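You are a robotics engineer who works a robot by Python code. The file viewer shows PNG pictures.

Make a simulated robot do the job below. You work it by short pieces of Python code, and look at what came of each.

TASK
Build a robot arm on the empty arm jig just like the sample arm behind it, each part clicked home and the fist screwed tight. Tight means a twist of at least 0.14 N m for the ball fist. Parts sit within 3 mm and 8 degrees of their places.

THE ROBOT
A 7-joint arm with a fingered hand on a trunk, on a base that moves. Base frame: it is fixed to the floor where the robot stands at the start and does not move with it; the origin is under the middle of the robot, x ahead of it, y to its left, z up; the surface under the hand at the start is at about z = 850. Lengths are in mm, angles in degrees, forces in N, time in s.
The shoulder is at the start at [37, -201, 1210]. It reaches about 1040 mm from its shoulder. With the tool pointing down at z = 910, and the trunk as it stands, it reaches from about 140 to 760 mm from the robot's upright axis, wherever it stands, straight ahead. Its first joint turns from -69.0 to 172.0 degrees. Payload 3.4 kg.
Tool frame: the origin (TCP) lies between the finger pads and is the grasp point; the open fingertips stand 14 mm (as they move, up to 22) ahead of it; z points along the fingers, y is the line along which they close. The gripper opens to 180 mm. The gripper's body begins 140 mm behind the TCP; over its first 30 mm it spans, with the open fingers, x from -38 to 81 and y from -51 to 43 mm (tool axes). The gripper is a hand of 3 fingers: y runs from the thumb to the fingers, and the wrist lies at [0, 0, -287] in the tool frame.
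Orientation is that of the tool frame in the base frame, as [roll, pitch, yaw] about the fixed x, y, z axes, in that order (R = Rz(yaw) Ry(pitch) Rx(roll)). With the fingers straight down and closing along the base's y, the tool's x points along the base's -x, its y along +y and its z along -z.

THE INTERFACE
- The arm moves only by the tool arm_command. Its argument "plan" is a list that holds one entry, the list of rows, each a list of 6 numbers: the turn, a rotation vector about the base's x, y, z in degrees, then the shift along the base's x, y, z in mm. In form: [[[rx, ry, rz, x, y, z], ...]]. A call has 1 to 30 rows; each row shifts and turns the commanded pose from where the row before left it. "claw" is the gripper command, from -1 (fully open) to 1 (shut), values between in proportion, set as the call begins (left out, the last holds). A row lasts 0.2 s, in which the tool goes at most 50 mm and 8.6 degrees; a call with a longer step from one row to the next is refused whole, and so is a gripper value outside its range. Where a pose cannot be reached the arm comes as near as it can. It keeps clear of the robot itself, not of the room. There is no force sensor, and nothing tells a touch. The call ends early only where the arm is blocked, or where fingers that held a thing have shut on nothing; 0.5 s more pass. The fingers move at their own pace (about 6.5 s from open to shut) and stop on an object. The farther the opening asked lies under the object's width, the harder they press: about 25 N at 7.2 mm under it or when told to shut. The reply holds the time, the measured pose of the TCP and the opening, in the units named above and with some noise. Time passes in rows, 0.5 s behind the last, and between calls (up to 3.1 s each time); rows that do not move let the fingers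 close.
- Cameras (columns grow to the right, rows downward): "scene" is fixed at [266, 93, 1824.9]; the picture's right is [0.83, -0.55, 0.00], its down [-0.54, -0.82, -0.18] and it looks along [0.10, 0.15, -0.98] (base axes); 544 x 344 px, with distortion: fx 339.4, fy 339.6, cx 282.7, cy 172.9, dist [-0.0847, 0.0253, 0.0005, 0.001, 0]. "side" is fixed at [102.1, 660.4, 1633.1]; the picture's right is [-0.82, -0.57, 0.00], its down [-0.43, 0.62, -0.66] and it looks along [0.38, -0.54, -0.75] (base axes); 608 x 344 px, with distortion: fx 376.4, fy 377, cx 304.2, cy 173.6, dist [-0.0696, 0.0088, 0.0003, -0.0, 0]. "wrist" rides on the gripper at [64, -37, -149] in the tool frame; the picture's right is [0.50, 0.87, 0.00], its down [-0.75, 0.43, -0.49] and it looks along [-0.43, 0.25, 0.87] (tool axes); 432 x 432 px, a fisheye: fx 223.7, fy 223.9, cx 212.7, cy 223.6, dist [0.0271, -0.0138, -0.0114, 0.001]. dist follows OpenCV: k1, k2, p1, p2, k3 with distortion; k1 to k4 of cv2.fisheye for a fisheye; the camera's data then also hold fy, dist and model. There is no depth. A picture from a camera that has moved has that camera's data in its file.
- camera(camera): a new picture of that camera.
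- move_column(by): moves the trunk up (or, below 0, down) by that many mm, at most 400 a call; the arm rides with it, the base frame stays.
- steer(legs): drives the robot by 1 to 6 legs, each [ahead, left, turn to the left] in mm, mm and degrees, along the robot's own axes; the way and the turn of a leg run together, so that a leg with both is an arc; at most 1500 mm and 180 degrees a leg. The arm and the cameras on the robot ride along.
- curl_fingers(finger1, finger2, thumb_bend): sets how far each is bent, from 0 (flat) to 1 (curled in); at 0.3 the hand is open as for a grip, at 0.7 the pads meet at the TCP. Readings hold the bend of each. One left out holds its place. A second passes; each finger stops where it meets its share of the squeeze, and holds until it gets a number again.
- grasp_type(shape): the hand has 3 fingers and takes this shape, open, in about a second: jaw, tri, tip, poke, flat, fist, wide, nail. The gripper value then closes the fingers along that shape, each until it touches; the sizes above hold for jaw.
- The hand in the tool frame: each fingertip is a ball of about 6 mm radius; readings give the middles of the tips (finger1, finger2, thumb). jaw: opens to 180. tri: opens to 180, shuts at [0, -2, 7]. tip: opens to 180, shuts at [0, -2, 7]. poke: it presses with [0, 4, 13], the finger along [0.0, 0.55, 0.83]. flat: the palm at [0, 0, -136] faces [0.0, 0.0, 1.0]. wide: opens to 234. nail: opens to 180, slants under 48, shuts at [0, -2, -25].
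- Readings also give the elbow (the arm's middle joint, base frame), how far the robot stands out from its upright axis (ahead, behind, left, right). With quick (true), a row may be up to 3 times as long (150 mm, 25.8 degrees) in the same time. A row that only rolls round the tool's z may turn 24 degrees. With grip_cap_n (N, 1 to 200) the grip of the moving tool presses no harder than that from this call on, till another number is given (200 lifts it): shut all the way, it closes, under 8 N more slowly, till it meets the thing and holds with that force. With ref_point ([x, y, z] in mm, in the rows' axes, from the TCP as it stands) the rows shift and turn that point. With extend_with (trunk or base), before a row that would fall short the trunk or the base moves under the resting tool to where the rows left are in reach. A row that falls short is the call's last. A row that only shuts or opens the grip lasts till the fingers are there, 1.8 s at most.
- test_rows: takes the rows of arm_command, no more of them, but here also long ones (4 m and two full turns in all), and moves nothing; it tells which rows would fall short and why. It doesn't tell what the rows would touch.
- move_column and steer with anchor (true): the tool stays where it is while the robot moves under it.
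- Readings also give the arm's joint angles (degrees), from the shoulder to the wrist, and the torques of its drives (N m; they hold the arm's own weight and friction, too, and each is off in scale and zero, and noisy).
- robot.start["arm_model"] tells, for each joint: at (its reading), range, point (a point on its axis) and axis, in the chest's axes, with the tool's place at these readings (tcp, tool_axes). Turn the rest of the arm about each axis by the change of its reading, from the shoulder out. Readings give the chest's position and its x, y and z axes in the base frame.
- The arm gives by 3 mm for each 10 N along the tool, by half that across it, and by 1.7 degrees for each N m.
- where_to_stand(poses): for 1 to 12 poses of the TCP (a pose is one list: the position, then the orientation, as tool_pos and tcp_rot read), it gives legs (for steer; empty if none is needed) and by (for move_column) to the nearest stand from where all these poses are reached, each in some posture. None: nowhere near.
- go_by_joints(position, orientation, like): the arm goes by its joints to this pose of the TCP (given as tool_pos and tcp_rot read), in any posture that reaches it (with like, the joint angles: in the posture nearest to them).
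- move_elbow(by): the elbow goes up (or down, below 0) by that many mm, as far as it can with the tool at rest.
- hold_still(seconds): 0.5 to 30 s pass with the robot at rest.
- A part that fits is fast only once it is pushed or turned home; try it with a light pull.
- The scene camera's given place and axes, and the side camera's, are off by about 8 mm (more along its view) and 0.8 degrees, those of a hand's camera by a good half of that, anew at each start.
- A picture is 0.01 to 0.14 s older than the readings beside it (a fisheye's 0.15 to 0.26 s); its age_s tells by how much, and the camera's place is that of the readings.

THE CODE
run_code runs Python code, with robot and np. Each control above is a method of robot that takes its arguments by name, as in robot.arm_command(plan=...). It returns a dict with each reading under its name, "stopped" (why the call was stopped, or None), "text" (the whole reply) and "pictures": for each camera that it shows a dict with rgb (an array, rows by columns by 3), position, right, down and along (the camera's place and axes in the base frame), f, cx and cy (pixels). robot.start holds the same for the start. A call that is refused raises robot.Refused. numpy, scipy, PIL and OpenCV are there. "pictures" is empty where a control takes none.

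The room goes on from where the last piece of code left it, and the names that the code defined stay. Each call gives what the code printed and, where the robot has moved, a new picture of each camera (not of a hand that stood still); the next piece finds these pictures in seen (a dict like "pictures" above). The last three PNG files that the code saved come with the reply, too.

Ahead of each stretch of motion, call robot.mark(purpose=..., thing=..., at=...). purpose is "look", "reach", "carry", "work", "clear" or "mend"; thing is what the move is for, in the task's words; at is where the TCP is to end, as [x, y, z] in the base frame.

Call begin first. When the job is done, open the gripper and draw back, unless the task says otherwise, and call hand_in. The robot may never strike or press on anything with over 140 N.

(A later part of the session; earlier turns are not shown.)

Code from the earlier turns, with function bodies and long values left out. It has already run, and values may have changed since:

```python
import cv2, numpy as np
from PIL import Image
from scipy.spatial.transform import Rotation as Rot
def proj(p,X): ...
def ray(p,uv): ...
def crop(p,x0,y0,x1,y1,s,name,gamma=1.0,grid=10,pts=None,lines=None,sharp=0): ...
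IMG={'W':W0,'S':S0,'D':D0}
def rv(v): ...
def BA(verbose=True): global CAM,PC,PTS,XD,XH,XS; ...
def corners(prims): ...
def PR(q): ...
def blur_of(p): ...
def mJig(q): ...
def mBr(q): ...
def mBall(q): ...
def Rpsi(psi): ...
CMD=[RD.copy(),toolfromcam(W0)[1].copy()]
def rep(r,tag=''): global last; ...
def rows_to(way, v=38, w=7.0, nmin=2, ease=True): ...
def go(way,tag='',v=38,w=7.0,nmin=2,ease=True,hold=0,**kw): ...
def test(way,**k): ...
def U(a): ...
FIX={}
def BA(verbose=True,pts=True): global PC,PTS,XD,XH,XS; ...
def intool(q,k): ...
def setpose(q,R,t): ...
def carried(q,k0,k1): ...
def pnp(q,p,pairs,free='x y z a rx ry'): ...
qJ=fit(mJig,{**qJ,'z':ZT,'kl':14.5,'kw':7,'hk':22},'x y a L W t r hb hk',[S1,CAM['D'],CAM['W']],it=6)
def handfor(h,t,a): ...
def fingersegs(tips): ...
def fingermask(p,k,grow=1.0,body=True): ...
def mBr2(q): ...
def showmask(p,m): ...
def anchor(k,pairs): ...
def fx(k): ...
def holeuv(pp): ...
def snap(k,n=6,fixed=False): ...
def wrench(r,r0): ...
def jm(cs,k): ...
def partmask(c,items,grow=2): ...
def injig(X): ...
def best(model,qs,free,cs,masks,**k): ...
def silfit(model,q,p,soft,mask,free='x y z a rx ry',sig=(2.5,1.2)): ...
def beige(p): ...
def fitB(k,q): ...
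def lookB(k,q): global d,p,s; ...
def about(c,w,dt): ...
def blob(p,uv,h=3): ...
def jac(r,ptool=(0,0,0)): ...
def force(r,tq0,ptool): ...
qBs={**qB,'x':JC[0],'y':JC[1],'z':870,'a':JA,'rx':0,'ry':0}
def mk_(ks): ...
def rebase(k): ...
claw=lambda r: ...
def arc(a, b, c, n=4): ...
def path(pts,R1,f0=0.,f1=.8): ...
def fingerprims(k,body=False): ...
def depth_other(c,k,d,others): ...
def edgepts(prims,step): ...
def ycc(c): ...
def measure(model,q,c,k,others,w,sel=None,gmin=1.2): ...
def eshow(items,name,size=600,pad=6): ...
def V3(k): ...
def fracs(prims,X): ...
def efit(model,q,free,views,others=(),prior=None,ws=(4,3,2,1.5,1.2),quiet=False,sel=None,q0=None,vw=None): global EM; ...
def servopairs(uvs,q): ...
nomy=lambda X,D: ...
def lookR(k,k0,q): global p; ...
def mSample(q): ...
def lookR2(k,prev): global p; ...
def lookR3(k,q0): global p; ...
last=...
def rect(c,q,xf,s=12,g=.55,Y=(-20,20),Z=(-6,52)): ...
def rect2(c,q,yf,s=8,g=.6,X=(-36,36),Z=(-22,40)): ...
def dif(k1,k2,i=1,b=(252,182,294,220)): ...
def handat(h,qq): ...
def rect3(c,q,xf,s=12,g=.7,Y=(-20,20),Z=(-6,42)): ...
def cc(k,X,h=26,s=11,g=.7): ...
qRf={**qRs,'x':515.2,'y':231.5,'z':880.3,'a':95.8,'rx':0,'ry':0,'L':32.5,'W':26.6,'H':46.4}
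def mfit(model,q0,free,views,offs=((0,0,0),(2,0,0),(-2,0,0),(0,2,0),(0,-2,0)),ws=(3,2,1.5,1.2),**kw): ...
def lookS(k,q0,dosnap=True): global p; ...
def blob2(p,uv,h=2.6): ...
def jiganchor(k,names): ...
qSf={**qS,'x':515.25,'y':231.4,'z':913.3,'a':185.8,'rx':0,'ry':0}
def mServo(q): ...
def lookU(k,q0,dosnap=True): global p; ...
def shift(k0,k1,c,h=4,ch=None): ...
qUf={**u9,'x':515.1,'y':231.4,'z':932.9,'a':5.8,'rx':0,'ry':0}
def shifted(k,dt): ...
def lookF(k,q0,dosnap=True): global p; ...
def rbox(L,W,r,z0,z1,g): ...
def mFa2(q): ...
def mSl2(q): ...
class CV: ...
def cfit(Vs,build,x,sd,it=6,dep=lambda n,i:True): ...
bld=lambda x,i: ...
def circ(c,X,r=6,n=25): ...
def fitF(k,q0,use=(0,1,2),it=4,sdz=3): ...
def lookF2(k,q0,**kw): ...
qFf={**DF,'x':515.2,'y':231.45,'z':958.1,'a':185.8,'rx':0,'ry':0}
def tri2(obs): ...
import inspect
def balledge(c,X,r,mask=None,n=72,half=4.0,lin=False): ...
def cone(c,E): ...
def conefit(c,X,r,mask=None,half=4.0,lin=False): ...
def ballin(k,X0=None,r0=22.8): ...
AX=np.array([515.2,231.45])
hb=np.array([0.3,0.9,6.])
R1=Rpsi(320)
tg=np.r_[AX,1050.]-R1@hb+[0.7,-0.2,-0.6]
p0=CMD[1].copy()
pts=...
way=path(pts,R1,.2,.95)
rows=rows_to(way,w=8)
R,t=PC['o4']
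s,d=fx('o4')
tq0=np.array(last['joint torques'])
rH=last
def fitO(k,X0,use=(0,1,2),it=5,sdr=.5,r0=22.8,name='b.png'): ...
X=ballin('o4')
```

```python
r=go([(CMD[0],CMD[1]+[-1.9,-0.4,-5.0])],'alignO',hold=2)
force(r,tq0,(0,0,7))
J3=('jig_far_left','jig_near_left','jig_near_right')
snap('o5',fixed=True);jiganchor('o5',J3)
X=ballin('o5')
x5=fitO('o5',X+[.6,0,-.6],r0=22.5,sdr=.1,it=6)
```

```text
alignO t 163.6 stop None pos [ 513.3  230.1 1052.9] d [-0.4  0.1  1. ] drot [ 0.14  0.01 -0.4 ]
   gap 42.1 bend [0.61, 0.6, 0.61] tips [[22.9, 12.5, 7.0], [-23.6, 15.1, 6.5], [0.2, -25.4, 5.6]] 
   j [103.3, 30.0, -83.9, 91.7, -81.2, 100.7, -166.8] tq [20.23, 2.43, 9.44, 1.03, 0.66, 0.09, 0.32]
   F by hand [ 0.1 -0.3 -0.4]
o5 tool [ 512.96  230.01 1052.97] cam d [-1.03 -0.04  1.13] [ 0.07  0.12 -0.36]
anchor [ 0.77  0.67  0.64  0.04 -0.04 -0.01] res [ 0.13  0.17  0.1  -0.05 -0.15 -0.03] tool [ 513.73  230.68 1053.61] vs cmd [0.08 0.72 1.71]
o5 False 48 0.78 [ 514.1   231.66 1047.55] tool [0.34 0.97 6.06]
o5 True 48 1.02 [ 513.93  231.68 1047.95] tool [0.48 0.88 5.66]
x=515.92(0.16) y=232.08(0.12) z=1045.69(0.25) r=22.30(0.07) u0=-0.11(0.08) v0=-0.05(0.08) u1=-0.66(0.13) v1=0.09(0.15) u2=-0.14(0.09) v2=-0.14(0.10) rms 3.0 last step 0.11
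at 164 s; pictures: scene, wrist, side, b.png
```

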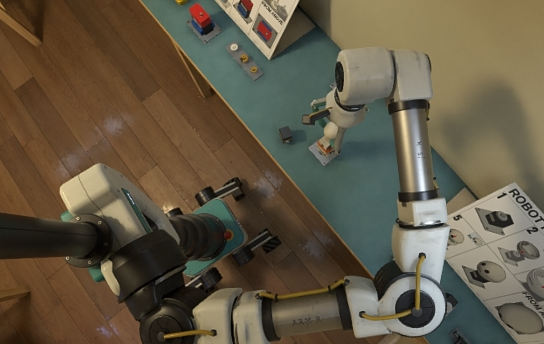

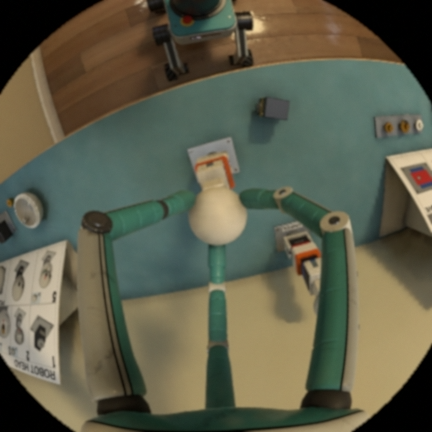

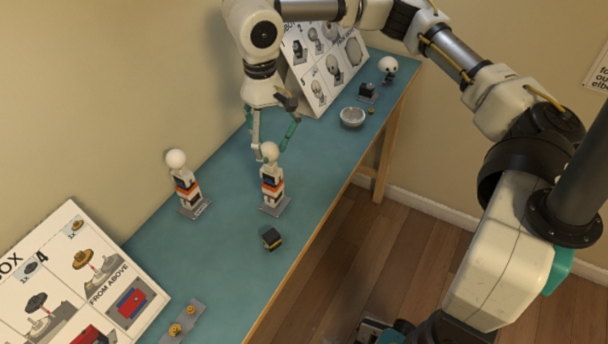

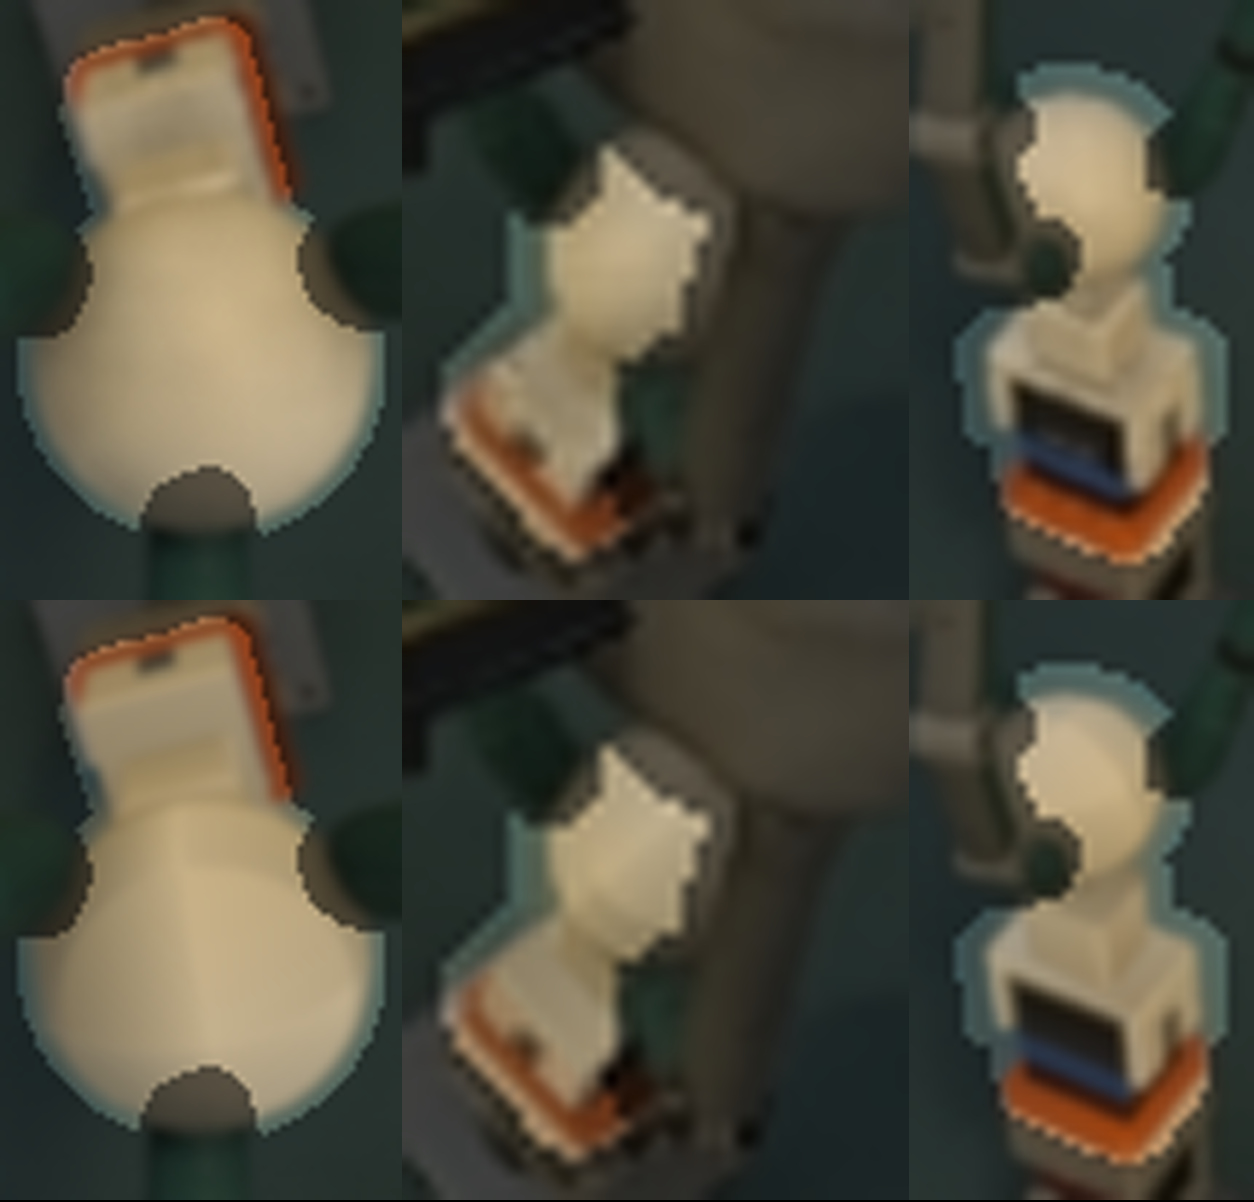

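```python
tq0=(np.array(last['joint torques'])+np.array(rH['joint torques']))/2
r=go([(CMD[0],CMD[1]+[-0.2,-0.3,-6.0])],'insO',nmin=3,hold=2)
force(r,tq0,(0,0,7))
snap('o6',fixed=True);jiganchor('o6',J3)
hb=PC['o5'][0].T@(np.array([x5['x'],x5['y'],x5['z']])-PC['o5'][1]);print(hb)
x6=fitO('o6',PC['o6'][0]@hb+PC['o6'][1],r0=22.3,sdr=.02,it=6)
print(PC['o6'][0].T@(np.array([x6['x']+x6['u0'],x6['y']+x6['v0'],x6['z']])-PC['o6'][1]))
```

```text
insO t 164.7 stop None pos [ 513.4  229.7 1047.2] d [-0.1  0.   1.3] drot [ 0.14  0.01 -0.4 ]
   gap 42.1 bend [0.61, 0.6, 0.61] tips [[22.8, 14.1, 7.3], [-23.6, 15.1, 6.5], [0.2, -25.4, 5.6]] 
   j [102.8, 30.2, -84.1, 92.0, -81.5, 100.3, -166.8] tq [20.35, 2.43, 9.39, 0.98, 0.58, 0.09, 0.24]
   F by hand [ 0.3 -0.2 -0.2]
o6 tool [ 513.12  229.73 1047.52] cam d [-0.6   0.09  1.93] [ 0.15  0.03 -0.41]
anchor [-0.04  0.22  0.68  0.02 -0.   -0.02] res [ 0.14  0.22  0.13 -0.08 -0.24 -0.12] tool [ 513.09  229.95 1048.2 ] vs cmd [-0.37  0.28  2.3 ]
[-0.78  2.47  7.92]
x=517.11(0.18) y=231.82(0.12) z=1038.32(0.28) r=22.29(0.02) u0=-0.59(0.09) v0=-0.32(0.09) u1=-0.77(0.14) v1=0.22(0.18) u2=-0.11(0.10) v2=-0.58(0.10) rms 3.0 last step 0.12
[-1.62  3.38  9.88]
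at 165 s; pictures: scene, wrist, side, b.png
```

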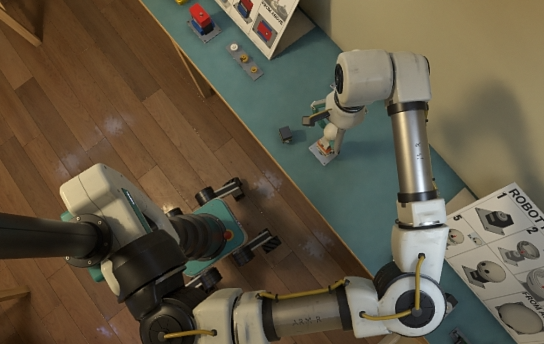

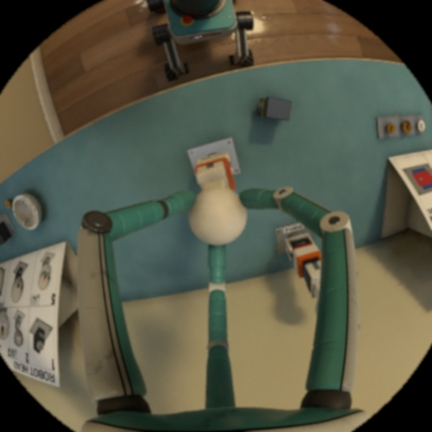

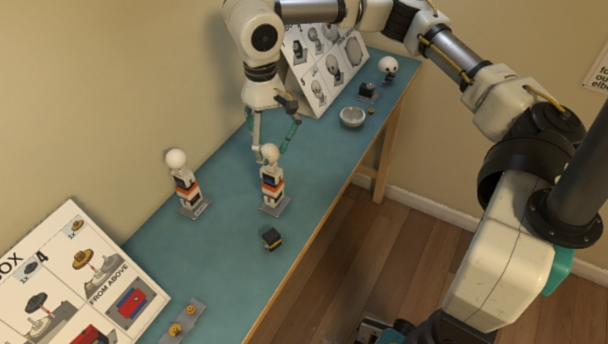

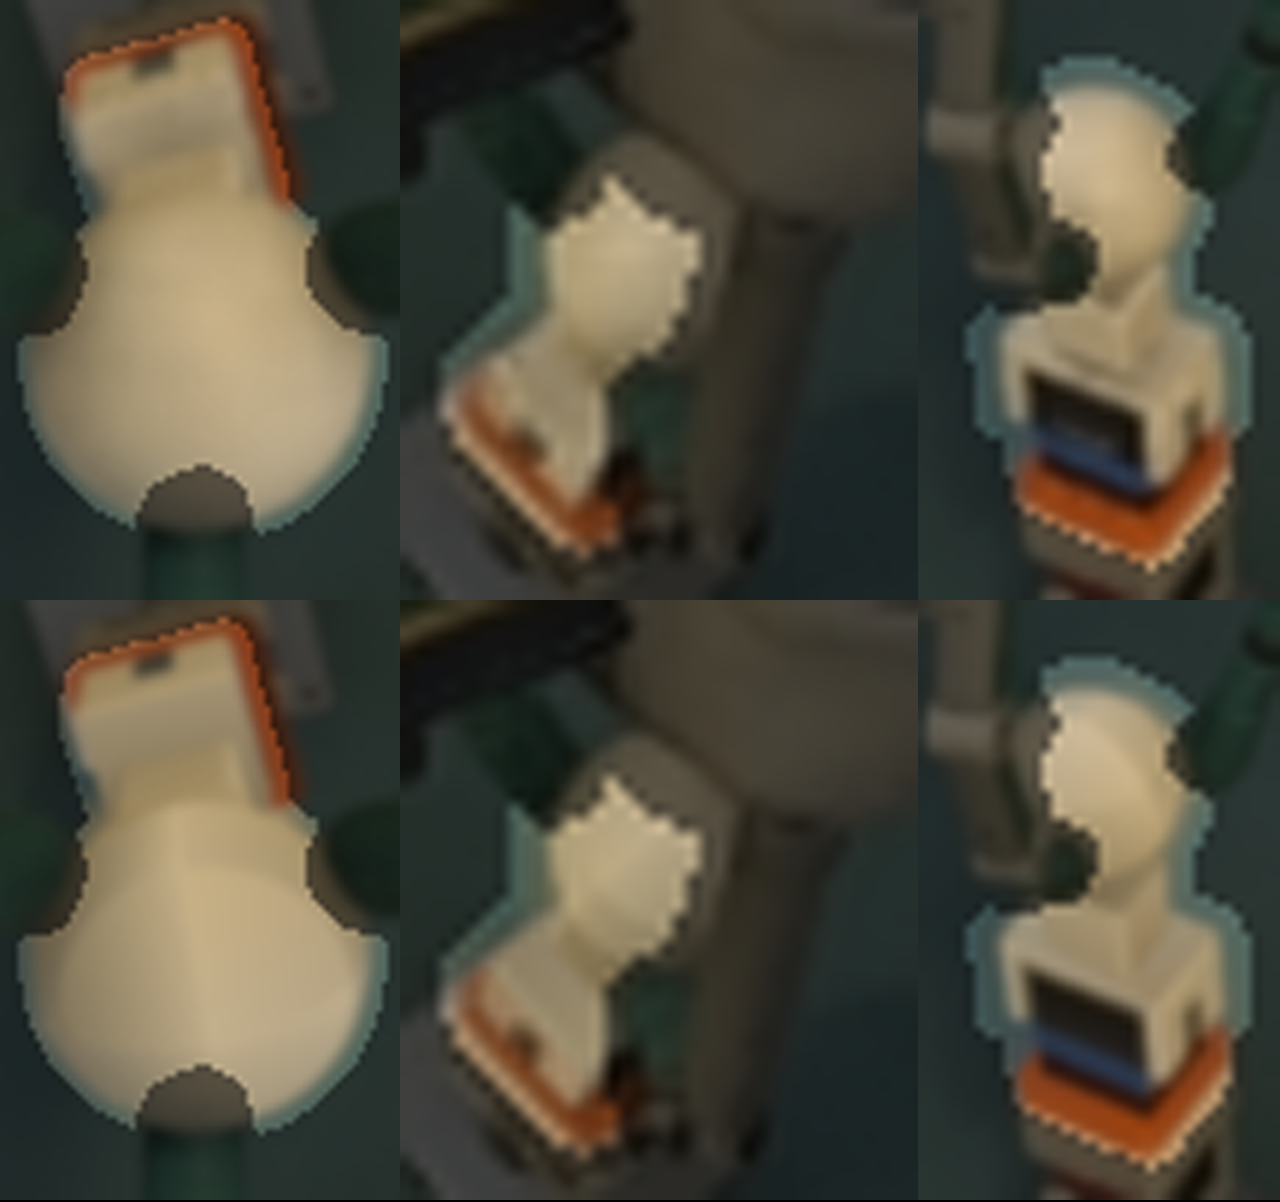

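```python
def wdif(k1,k2,b=(170,130,265,260),s=6):
    a=IMG[k1]['rgb'].astype(float);c=IMG[k2]['rgb'].astype(float);c*=a.mean()/c.mean()
    return crop(np.clip(128+3*(a-c),0,255),*b,s,None,1,grid=20)
def ballpix(k):
    # centre of the ball in the wrist picture from its outline against the table, and in the tool frame
    R,t=PC[k];c=CAM[k];m=fingermask(c,k,1.0);m[:200]=True;o=np.array(c['position'])
    v,al,sd,ne,X=conefit(c,R@np.array([0,1.5,7])+t,22.8,m,4,False);X=o+22.98/np.sin(al)*v
    h=R.T@(X-t);print(k,'n',ne,'sd %.2f'%sd,'px',proj(c,X)[0].round(2),'tool',h.round(2),'base',X.round(2));return h,X
for k in ('o3','o4','o5','o6'): ballpix(k)
r=go([(CMD[0],CMD[1]+[0,0,-4.5])],'insO',nmin=3,hold=2)
force(r,tq0,(0,0,7))
snap('o7',fixed=True);jiganchor('o7',J3);ballpix('o7')
Image.fromarray(np.hstack([wdif('o6','o5'),wdif('o7','o6')])).save('a.png')
bb=(250,132,292,195)
Image.fromarray(np.hstack([dif('o6','o5',b=bb),dif('o7','o6',b=bb)])).save('b.png')
```

```text
o3 n 32 sd 0.09 px [216.74 215.25] tool [0.59 0.43 5.18] base [608.67 -23.54 874.74]
o4 n 32 sd 0.26 px [217.   215.63] tool [-0.42  1.32  7.08] base [ 516.57  231.84 1051.37]
o5 n 32 sd 0.25 px [217.15 215.34] tool [0.16 1.1  6.39] base [ 514.31  231.64 1047.22]
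o6 n 31 sd 0.28 px [217.15 215.3 ] tool [0.25 1.04 6.26] base [ 513.57  230.92 1041.94]
insO t 165.8 stop None pos [ 512.3  232.3 1044.2] d [-1.2  2.6  2.8] drot [ 0.14  0.01 -0.4 ]
   gap 41.2 bend [0.61, 0.6, 0.61] tips [[22.8, 14.1, 7.3], [-23.6, 15.1, 6.5], [-0.6, -24.9, 7.4]] 
   j [102.5, 30.2, -84.1, 92.2, -81.8, 100.0, -166.6] tq [18.9, 1.05, 7.8, 0.52, 0.51, 0.19, 0.25]
   F by hand [-0.2 -0.1 -3.6]
o7 tool [ 512.84  231.75 1044.2 ] cam d [-0.07  1.54  2.8 ] [ 0.15 -0.02 -0.39]
anchor [ 0.26 -0.47  0.49 -0.02 -0.02  0.02] res [ 0.23  0.08 -0.09 -0.05 -0.16  0.01] tool [ 513.1   231.28 1044.69] vs cmd [-0.35  1.62  3.29]
o7 n 32 sd 0.27 px [217.05 215.72] tool [-0.39  1.35  6.89] base [ 514.27  232.07 1037.81]
at 166 s; pictures: scene, wrist, side, a.png, b.png
```

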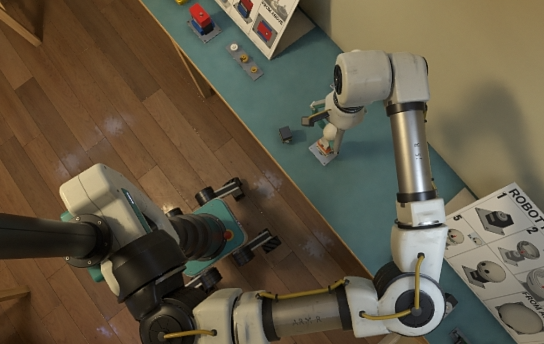

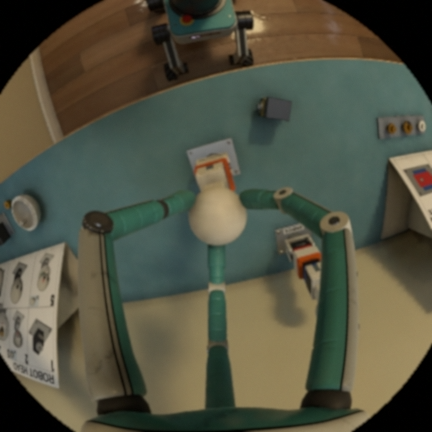

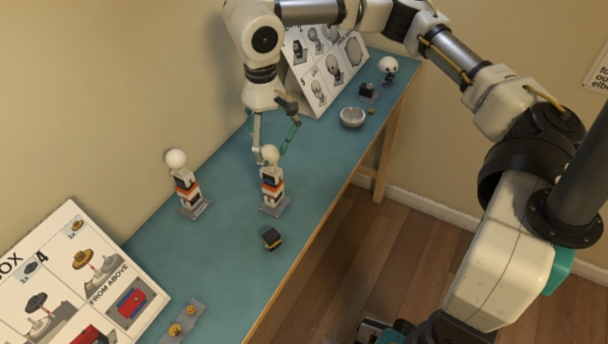

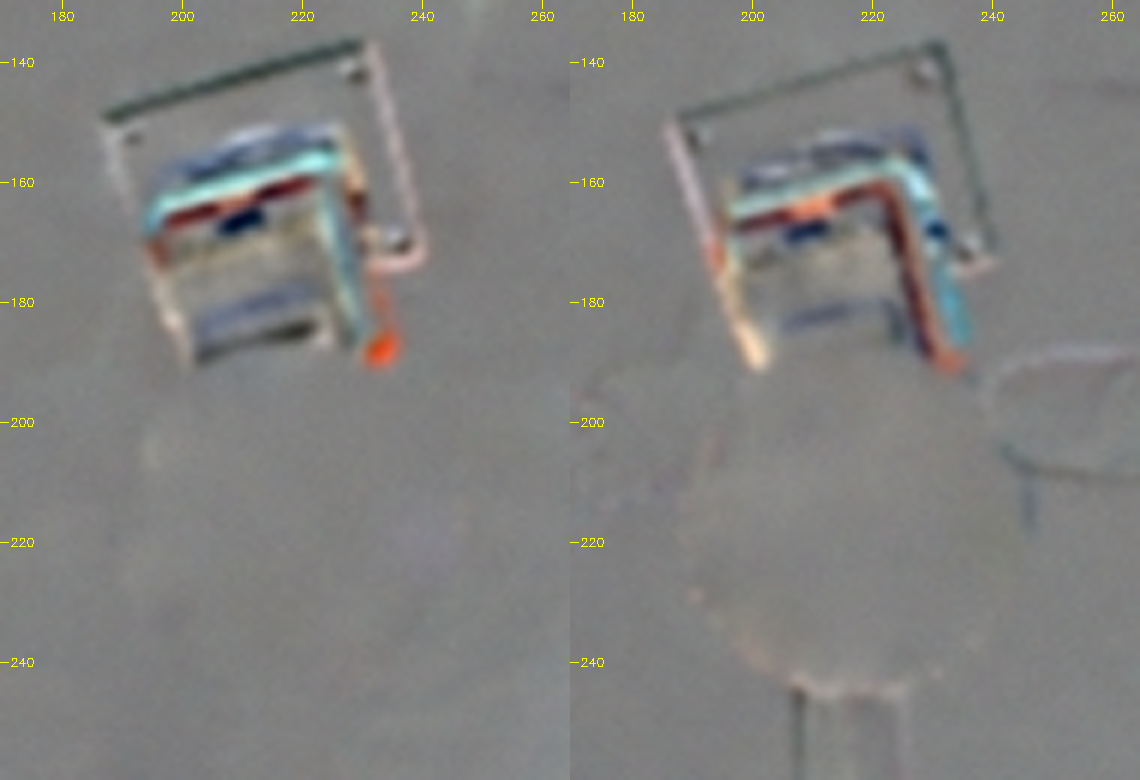

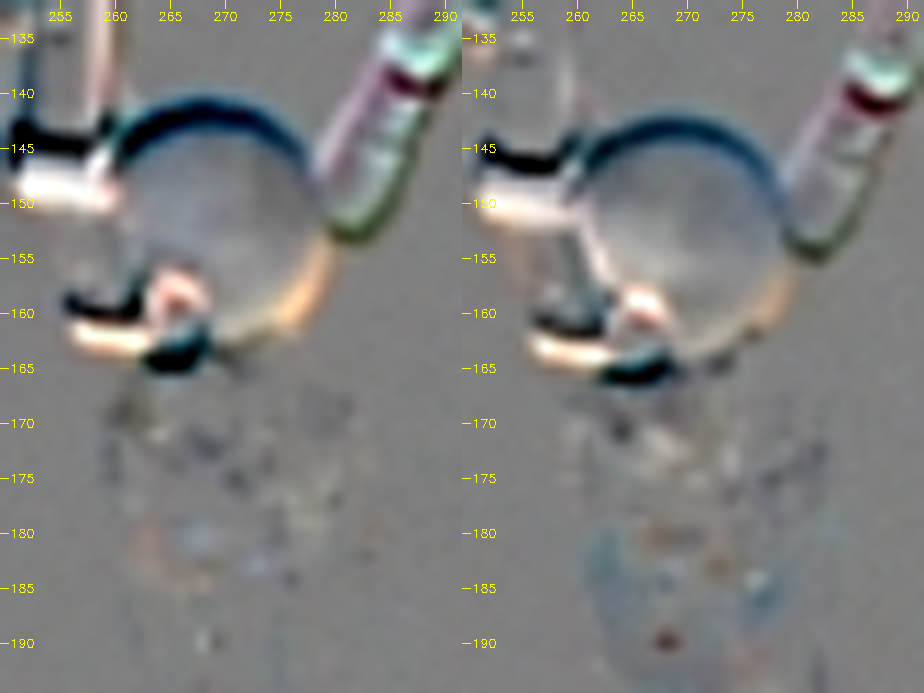

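```python
HB=np.array([-0.2,1.5,7.])
def screw(deg,dz,tag='screw',w=15,hold=0,dxy=(0,0),**kw):
    # clockwise by deg about the ball's upright axis
    n=1
    while True:
        sp=np.minimum(1,np.minimum(np.arange(n)+1,n-np.arange(n))/2.)
        if sp.sum()*w>=abs(deg)-1e-9 or (n==1 and abs(deg)<=8):break
        n+=1
    s=np.r_[0,np.cumsum(sp)]/sp.sum();c=CMD[1]+CMD[0]@HB
    P_=[about(c,[0,0,-deg*f],[dxy[0]*f,dxy[1]*f,dz*f]) for f in s]
    rows=[np.r_[np.degrees(Rot.from_matrix(b[0]@a[0].T).as_rotvec()),b[1]-a[1]].round(4).tolist() for a,b in zip(P_[:-1],P_[1:])]+[[0]*6]*hold
    r=robot.arm_command(plan=[rows],**kw)
    CMD[0],CMD[1]=P_[-1][0].copy(),P_[-1][1].copy();rep(r,tag)
    if r['stopped']:print(r['text'])
    force(r,tq0,(0,0,7));return r
robot.mark(purpose='work',thing='ball fist',at=[514.,231.,1040.])
try:
    r=screw(120,-0.8,hold=1,dxy=(.2,.2))
    snap('o8',fixed=True);ballpix('o8')
    Image.fromarray(np.hstack([dif('o8','o7',b=(250,132,292,215)),crop(FIX['o8'][1],250,132,292,215,11,None,.8,grid=5,sharp=1)])).save('b.png')
    crop(CAM['o8'],150,110,290,270,6,'a.png',.8,grid=20,sharp=1)
except robot.Refused as e: print('refused',e)
```

```text
screw t 168.2 stop None pos [ 515.4  233.4 1042.5] d [1.  1.  1.9] drot [ 0.1  -0.28 -0.1 ]
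   gap 41.2 bend [0.61, 0.6, 0.61] tips [[22.3, 13.2, 7.7], [-23.6, 15.1, 6.5], [-0.6, -24.9, 7.4]] 
   j [105.6, 30.2, -89.4, 92.2, -79.5, 96.1, -47.4] tq [18.28, 1.89, 6.97, 1.11, 0.41, 0.43, 0.33]
   F by hand [-0.6 -1.  -5. ]
o8 tool [ 514.8   233.16 1043.15] cam d [-0.25  0.56  3.21] [ 0.15 -0.42 -0.12]
o8 n 32 sd 0.16 px [217.12 215.31] tool [0.68 0.73 5.22] base [ 515.72  232.72 1037.93]
at 168 s; pictures: scene, wrist, side, b.png, a.png
```

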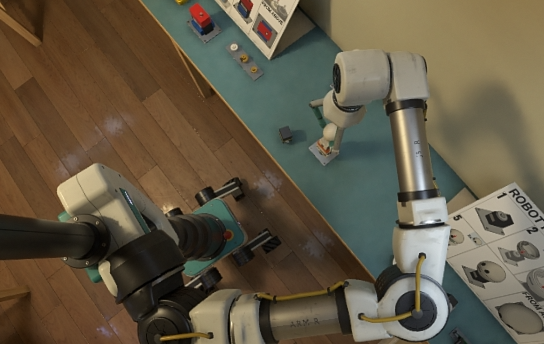

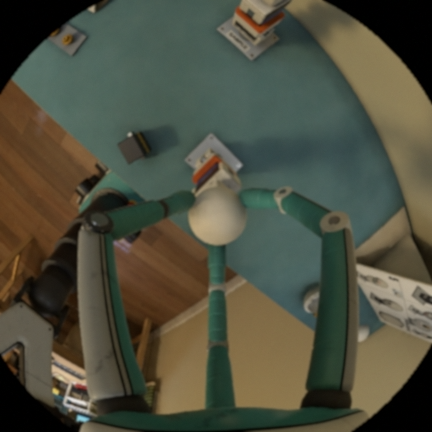

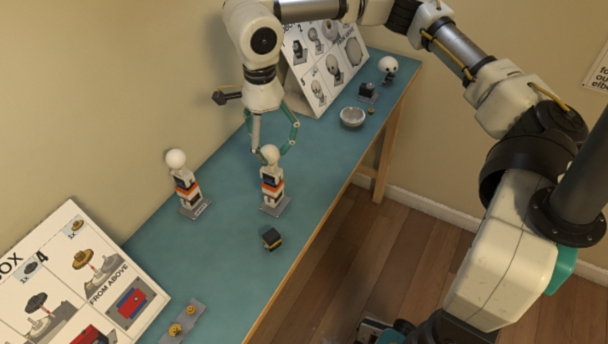

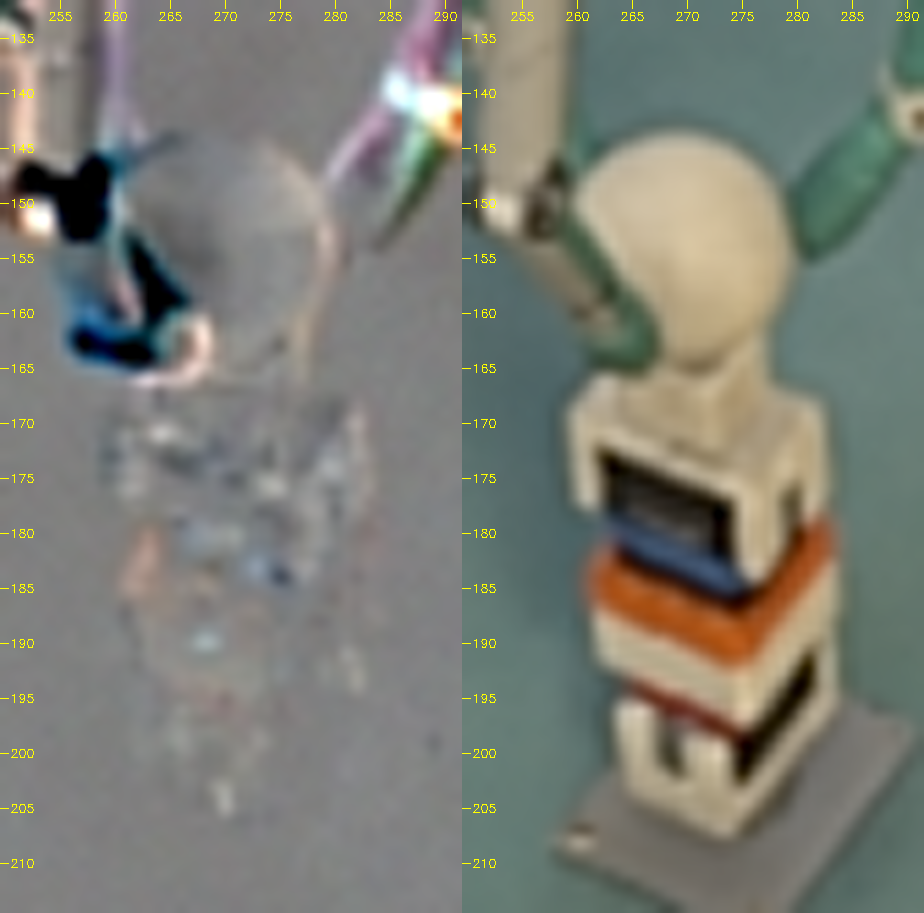

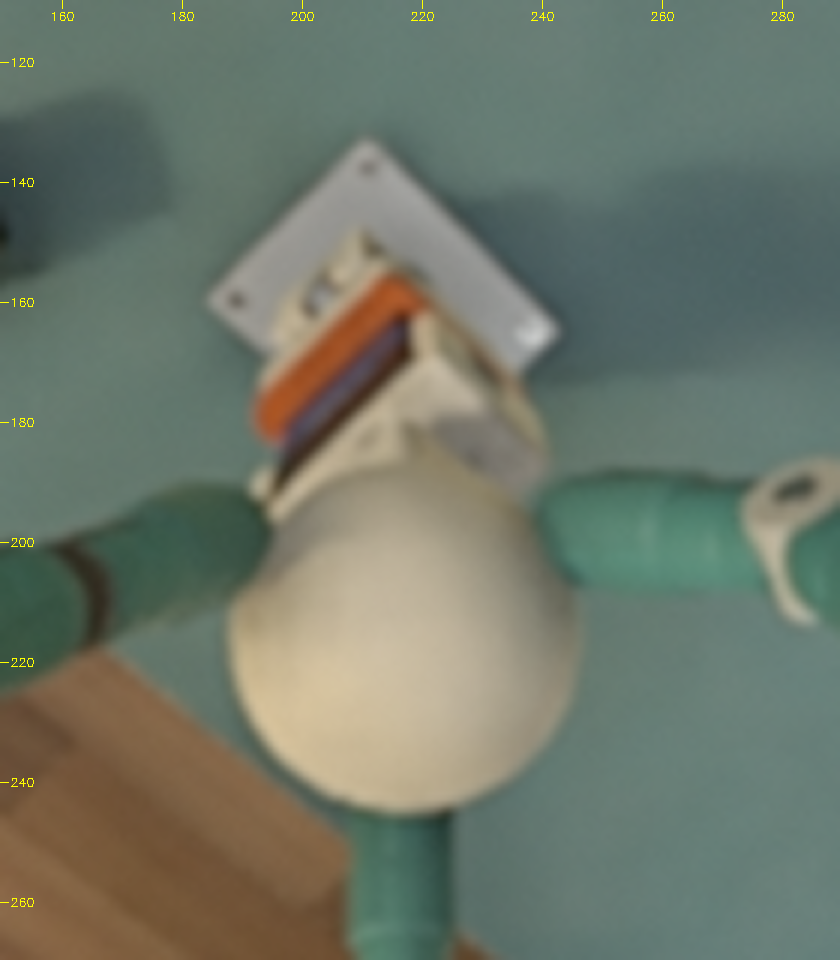

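```python
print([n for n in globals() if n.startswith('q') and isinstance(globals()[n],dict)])
print({n:round(float(v),2) for n,v in qJ.items() if np.isscalar(v)})
for n in [n for n in globals() if n.startswith('q') and isinstance(globals()[n],dict)]:
    q=globals()[n]
    if 'x' in q and q['x']>640: print(n,{a:round(float(v),2) for a,v in q.items() if np.isscalar(v)})
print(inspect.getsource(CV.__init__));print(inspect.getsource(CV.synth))
```

```text
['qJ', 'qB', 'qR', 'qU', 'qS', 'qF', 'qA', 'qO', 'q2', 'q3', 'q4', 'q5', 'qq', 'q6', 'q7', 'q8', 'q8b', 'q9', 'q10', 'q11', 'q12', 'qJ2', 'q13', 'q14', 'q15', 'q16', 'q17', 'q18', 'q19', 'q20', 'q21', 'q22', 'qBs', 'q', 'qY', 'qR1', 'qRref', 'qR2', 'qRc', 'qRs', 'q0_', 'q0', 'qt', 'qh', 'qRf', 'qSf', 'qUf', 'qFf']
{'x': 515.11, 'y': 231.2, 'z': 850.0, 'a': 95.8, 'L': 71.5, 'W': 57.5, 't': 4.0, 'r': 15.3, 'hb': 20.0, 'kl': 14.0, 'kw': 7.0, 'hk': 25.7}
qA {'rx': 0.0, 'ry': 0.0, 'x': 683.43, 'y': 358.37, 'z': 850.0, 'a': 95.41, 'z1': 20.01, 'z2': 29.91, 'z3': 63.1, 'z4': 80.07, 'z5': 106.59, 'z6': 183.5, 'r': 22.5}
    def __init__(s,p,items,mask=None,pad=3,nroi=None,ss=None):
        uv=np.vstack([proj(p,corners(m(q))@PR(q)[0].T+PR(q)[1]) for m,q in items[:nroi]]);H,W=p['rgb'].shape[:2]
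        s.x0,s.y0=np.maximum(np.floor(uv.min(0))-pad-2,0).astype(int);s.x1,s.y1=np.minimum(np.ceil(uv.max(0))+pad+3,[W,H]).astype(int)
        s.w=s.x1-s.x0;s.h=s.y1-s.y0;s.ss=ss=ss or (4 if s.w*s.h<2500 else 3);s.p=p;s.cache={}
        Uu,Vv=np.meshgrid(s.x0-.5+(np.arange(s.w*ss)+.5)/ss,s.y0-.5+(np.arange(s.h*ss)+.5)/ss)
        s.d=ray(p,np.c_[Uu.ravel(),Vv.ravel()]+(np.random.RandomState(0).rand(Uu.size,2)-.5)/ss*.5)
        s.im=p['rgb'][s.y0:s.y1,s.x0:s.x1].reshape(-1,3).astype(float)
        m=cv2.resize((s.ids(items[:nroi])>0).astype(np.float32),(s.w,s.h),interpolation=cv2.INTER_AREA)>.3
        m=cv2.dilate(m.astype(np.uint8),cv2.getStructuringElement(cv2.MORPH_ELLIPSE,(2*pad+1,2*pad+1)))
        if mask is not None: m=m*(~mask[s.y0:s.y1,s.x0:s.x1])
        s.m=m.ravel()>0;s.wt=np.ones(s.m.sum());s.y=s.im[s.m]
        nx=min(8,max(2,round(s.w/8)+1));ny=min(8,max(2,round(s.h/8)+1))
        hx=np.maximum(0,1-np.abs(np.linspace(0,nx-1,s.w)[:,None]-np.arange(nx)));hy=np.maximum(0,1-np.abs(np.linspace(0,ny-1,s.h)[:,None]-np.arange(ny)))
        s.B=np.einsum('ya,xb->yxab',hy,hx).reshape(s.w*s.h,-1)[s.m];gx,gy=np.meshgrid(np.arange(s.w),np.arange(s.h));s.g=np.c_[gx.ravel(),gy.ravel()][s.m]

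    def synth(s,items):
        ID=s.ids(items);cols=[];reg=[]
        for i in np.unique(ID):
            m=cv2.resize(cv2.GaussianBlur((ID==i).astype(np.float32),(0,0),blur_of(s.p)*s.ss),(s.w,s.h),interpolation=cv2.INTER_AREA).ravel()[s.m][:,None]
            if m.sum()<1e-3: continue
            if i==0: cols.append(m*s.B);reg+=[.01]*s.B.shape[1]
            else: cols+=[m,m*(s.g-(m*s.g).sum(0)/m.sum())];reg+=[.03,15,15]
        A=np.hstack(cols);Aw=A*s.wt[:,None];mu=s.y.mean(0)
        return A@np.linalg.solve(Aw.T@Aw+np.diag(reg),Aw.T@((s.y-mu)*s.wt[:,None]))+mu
at 168 s; pictures: none, as the robot has not moved
```

```python
def ballphot(c,X0,r,mask=None,freer=False,cut=None,name=None):
    # photometric fit of a shaded disc; returns the direction to its centre
    o=np.array(c['position'],float);X0=np.array(X0,float);uv=circ(c,X0,r);pad=4
    x0,y0=(np.floor(uv.min(0))-pad).astype(int);x1,y1=(np.ceil(uv.max(0))+pad+1).astype(int);w,h=x1-x0,y1-y0;ss=4
    Uu,Vv=np.meshgrid(x0-.5+(np.arange(w*ss)+.5)/ss,y0-.5+(np.arange(h*ss)+.5)/ss);D=ray(c,np.c_[Uu.ravel(),Vv.ravel()])
    im=c['rgb'][y0:y1,x0:x1].reshape(-1,3).astype(float);gx,gy=np.meshgrid(np.arange(x0,x1),np.arange(y0,y1));u0=proj(c,X0)[0]
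    v0=(X0-o);L=np.linalg.norm(v0);v0/=L;a=np.cross(v0,[0,0,1.]);a/=np.linalg.norm(a);b=np.cross(a,v0)
    Dp=ray(c,np.c_[gx.ravel(),gy.ravel()]);pa,pb=Dp@a*L/r,Dp@b*L/r;rho=np.hypot(pa,pb);px=L/c['f']/r
    m=(rho<1+3.2*px)&(rho>min(.55,1-5*px))
    if cut is not None:m&=pb>cut
    if mask is not None:m&=~mask[y0:y1,x0:x1].ravel()
    sm=lambda z:cv2.resize(cv2.GaussianBlur(z.reshape(h*ss,w*ss).astype(np.float32),(0,0),blur_of(c)*ss),(w,h),interpolation=cv2.INTER_AREA).ravel()[m].astype(float)
    def F(p):
        rr=r+(p[2] if freer else 0);na=(D@a*L-p[0])/rr;nb=(D@b*L-p[1])/rr;ro=np.hypot(na,nb);al=np.clip(.5+(1-ro)/(px/ss),0,1);nz=np.sqrt(np.clip(1-ro**2,0,1))
        A=np.array([sm(al*z) for z in (1+0*na,na,nb,nz,na*nb,na*na-nb*nb)]+[sm((1-al)*z) for z in (1+0*na,na,nb,na*nb,na*na-nb*nb)]).T
        co=np.linalg.solve(A.T@A+np.diag([0,0,0,.02,.3,.3,0,.05,.05,.3,.3]),A.T@im[m]);return (A@co-im[m]).ravel()
    p=np.zeros(3 if freer else 2)
    for it in range(8):
        r0=F(p);wt=1/np.sqrt(1+(r0/6)**2);J=np.array([(F(p+.15*e)-F(p-.15*e))/.3 for e in np.eye(len(p))]).T;p=p-np.linalg.lstsq(J*wt[:,None],r0*wt,rcond=None)[0]
    v=X0+p[0]*a+p[1]*b-o;return v/np.linalg.norm(v),p,r0.std()
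def onaxis(c,v,ax):
    o=np.array(c['position'],float);L=((np.array(ax)-o[:2])@v[:2])/(v[:2]@v[:2]);P=o+L*v;return round(P[2],2),round(float(np.cross(v[:2]/np.linalg.norm(v[:2]),P[:2]-ax)),2)
def stackfit(c,ax,mask,da=0,it=4,zb=1033.5):
    def b(x,i):
        o=lambda q:{**q,'x':q['x']+ax[0]-515.2+x['u'],'y':q['y']+ax[1]-231.45+x['v'],'a':q['a']+x['a']}
        return [(mFa2,o(qFf)),(mServo,o(qUf)),(mSl2,o(qSf)),(mServo,o(qRf)),(mBr,o(qBs)),(mJig,o(qJ))]
    m=np.zeros(c['rgb'].shape[:2],np.uint8);cv2.fillPoly(m,[np.round(circ(c,np.r_[ax,zb],25)).astype(np.int32)],1);m=m>0
    x=dict(u=0.,v=0.,a=da);V=[CV(c,b(x,0),m|mask if mask is not None else m,nroi=3)]
    x=cfit(V,b,x,dict(u=3,v=3,a=4),it=it);return np.array(ax)+[x['u'],x['v']],x['a']
sd1=fx('o1')[1];sc1=fx('o1')[0]
axS,_=stackfit(sd1,[683.43,358.37],None);axM,_=stackfit(sd1,[515.2,231.45],None)
for k in ('o1','o2','o7','o8'):
    c=fx(k)[1]
    for fr in (True,False):
        v,p,e=ballphot(c,np.r_[axS,1033.5],22.5,None,fr,cut=-.6);print('sample',k,p.round(2),round(e,1),onaxis(c,v,axS))
def myball(k,z0):
    c=fx(k)[1];v,p,e=ballphot(c,np.r_[axM,z0],22.5,fingermask(c,k,2.0),False,cut=-.5);print('mine',k,p.round(2),round(e,1),onaxis(c,v,axM),'tcp z',PC[k][1][2].round(2))
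for k,z in (('o4',1051),('o5',1046),('o6',1041),('o7',1038),('o8',1037)): myball(k,z)
```

```text
u=-0.99(0.09) v=-0.86(0.09) a=0.33(0.26) rms 3.0 last step 0.05
u=-0.23(0.08) v=-0.06(0.09) a=0.54(0.27) rms 3.0 last step 0.09
sample o1 [-0.06 -0.58  0.03] 3.4 (np.float64(1032.71), 0.06)
sample o1 [-0.06 -0.55] 3.4 (np.float64(1032.75), 0.06)
sample o2 [-0.05 -0.64  0.06] 3.4 (np.float64(1032.63), 0.05)
sample o2 [-0.06 -0.58] 3.4 (np.float64(1032.71), 0.06)
sample o7 [ 0.   -0.63  0.06] 3.6 (np.float64(1032.64), -0.0)
sample o7 [-0.01 -0.57] 3.6 (np.float64(1032.72), 0.01)
sample o8 [ 0.   -0.64  0.08] 3.6 (np.float64(1032.62), -0.0)
sample o8 [-0.02 -0.57] 3.6 (np.float64(1032.72), 0.02)
mine o4 [-1.38  1.11] 2.5 (np.float64(1052.56), 1.37) tcp z 1058.45
mine o5 [ 0.31 -0.19] 1.9 (np.float64(1045.73), -0.31) tcp z 1053.61
mine o6 [ 1.27 -0.54] 2.1 (np.float64(1040.24), -1.27) tcp z 1048.2
mine o7 [ 1.07 -0.7 ] 2.6 (np.float64(1037.0), -1.07) tcp z 1044.69
mine o8 [ 1.59 -0.04] 3.6 (np.float64(1036.94), -1.59) tcp z 1043.15
at 168 s; pictures: none, as the robot has not moved
```

```python
for n in PTS:
    if 'jig' in n: print(n,proj(CAM['o8'],PTS[n])[0].round(1))
jiganchor('o8',('jig_far_left','jig_near_left'))
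axMs,_=stackfit(sc1,[515.2,231.45],None)
def ball3(k,z0):
    A=[];b=[];txt=''
    for i,(c,_) in enumerate(V3(k)):
        m=fingermask(c,k,1.5);off=np.zeros(3)
        if i==0:
            X0=PC[k][0]@HB+PC[k][1];m[:198]=True
        else:
            X0=np.r_[AX,z0];off[:2]=AX-(axMs if i==1 else axM)
            mm=np.zeros(m.shape,np.uint8);cv2.fillConvexPoly(mm,cv2.convexHull(np.round(proj(c,corners(mFa2(qFf))@PR(qFf)[0].T+PR(qFf)[1])).astype(np.int32)),1);m|=cv2.dilate(mm,np.ones((3,3),np.uint8))>0
        try: v,p,e=ballphot(c,X0,22.5,m,False)
        except Exception as ex: continue
        if i==0:
            v2,p2,e2=ballphot(c,X0,22.5,m,True);o=np.array(c['position']);Xw=o+v2*np.linalg.norm(X0-o)*22.5/(22.5+p2[2]);txt+=f' wrist alone {(Xw-np.r_[AX,0]).round(2)} tool {(PC[k][0].T@(Xw-PC[k][1])).round(2)}'
        P=(np.eye(3)-np.outer(v,v))*(1,.15,1)[i];A.append(P);b.append(P@(np.array(c['position'])+off))
    A=np.vstack(A);b=np.concatenate(b);X=np.linalg.lstsq(A,b,rcond=None)[0]
    print(k,'ball',(X-np.r_[AX,0]).round(2),'tool',(PC[k][0].T@(X-PC[k][1])).round(2),'res',np.linalg.norm((A@X-b).reshape(-1,3),axis=1).round(2),txt);return X
for k,z in (('o4',1051),('o5',1046),('o6',1041),('o7',1038),('o8',1037)): ball3(k,z)
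```

```text
jig_far_right [238.4 164.9]
jig_near_right [216.8 185.5]
jig_near_left [189.3 160.1]
jig_far_left [211. 138.]
anchor [-0.12 -0.44  0.12 -0.02  0.01  0.02] res [-0.04 -0.08  0.06  0.12] tool [ 514.67  232.72 1043.27] vs cmd [0.23 0.36 2.67]
u=-0.27(0.11) v=-0.25(0.12) a=0.12(0.34) rms 3.5 last step 0.11
o4 ball [   0.95    0.64 1052.62] tool [0.06 1.24 5.83] res [0.47 0.16 0.45]  wrist alone [  -1.91    0.62 1057.48] tool [ 2.24 -0.62  0.98]
o5 ball [  -0.57    0.4  1046.9 ] tool [0.05 1.46 6.71] res [0.66 0.08 0.65]  wrist alone [  -4.05    0.42 1053.16] tool [ 2.73 -0.77  0.46]
o6 ball [  -0.95   -0.37 1041.13] tool [-0.17  1.6   7.08] res [0.6  0.1  0.61]  wrist alone [  -5.15   -0.27 1048.36] tool [ 3.11 -1.04 -0.16]
o7 ball [  -1.51    0.81 1039.17] tool [0.18 1.11 5.52] res [0.61 0.09 0.6 ]  wrist alone [  -4.65    0.89 1044.46] tool [ 2.63 -0.85  0.24]
o8 ball [  -1.22   -0.7  1036.8 ] tool [-1.36  1.62  6.47] res [0.33 0.12 0.33]  wrist alone [   2.26    3.21 1043.66] tool [ 3.28 -0.87 -0.37]
at 168 s; pictures: none, as the robot has not moved
```

```python
r=screw(210,-1.5,w=18,hold=1,dxy=(.6,.5))
snap('o9',fixed=True)
for n in PTS:
    if 'jig' in n: print(n,proj(CAM['o9'],PTS[n])[0].round(1))
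ballpix('o9');ball3('o9',1035.5);myball('o9',1035.5)
Image.fromarray(np.hstack([dif('o9','o8',b=(250,132,292,215)),crop(FIX['o9'][1],250,132,292,215,11,None,.8,grid=5,sharp=1)])).save('b.png')
crop(CAM['o9'],150,110,290,270,6,'a.png',.8,grid=20,sharp=1)
```

```text
screw t 171.4 stop None pos [ 513.4  231.4 1043.4] d [-1.5  1.5  4.3] drot [-0.1   0.02 -0.3 ]
   gap 42.0 bend [0.61, 0.6, 0.61] tips [[22.3, 13.2, 7.7], [-23.6, 15.1, 6.5], [-0.6, -24.9, 7.4]] 
   j [118.6, 29.1, -107.1, 92.3, -68.5, 85.4, 159.2] tq [17.13, 0.06, 6.35, -0.1, 0.31, -0.47, 0.3]
   F by hand [ 1.1  1.6 -7.7]
o9 tool [ 513.96  230.68 1043.26] cam d [-0.4   0.01  4.01] [-0.11  0.03 -0.32]
jig_far_right [191.5 171.8]
jig_near_right [198.3 142.5]
jig_near_left [236.6 152.1]
jig_far_left [228.1 180.6]
o9 n 32 sd 0.15 px [217.03 215.5 ] tool [0.42 0.81 5.41] base [ 513.69  231.54 1037.85]
o9 ball [   0.08    1.55 1036.83] tool [-0.89  2.54  6.42] res [0.05 0.23 0.03]  wrist alone [   2.67    2.64 1032.78] tool [-3.25  4.07 10.46]
mine o9 [-0.8  0.4] 4.7 (np.float64(1036.07), 0.8) tcp z 1043.26
at 171 s; pictures: scene, wrist, side, b.png, a.png
```

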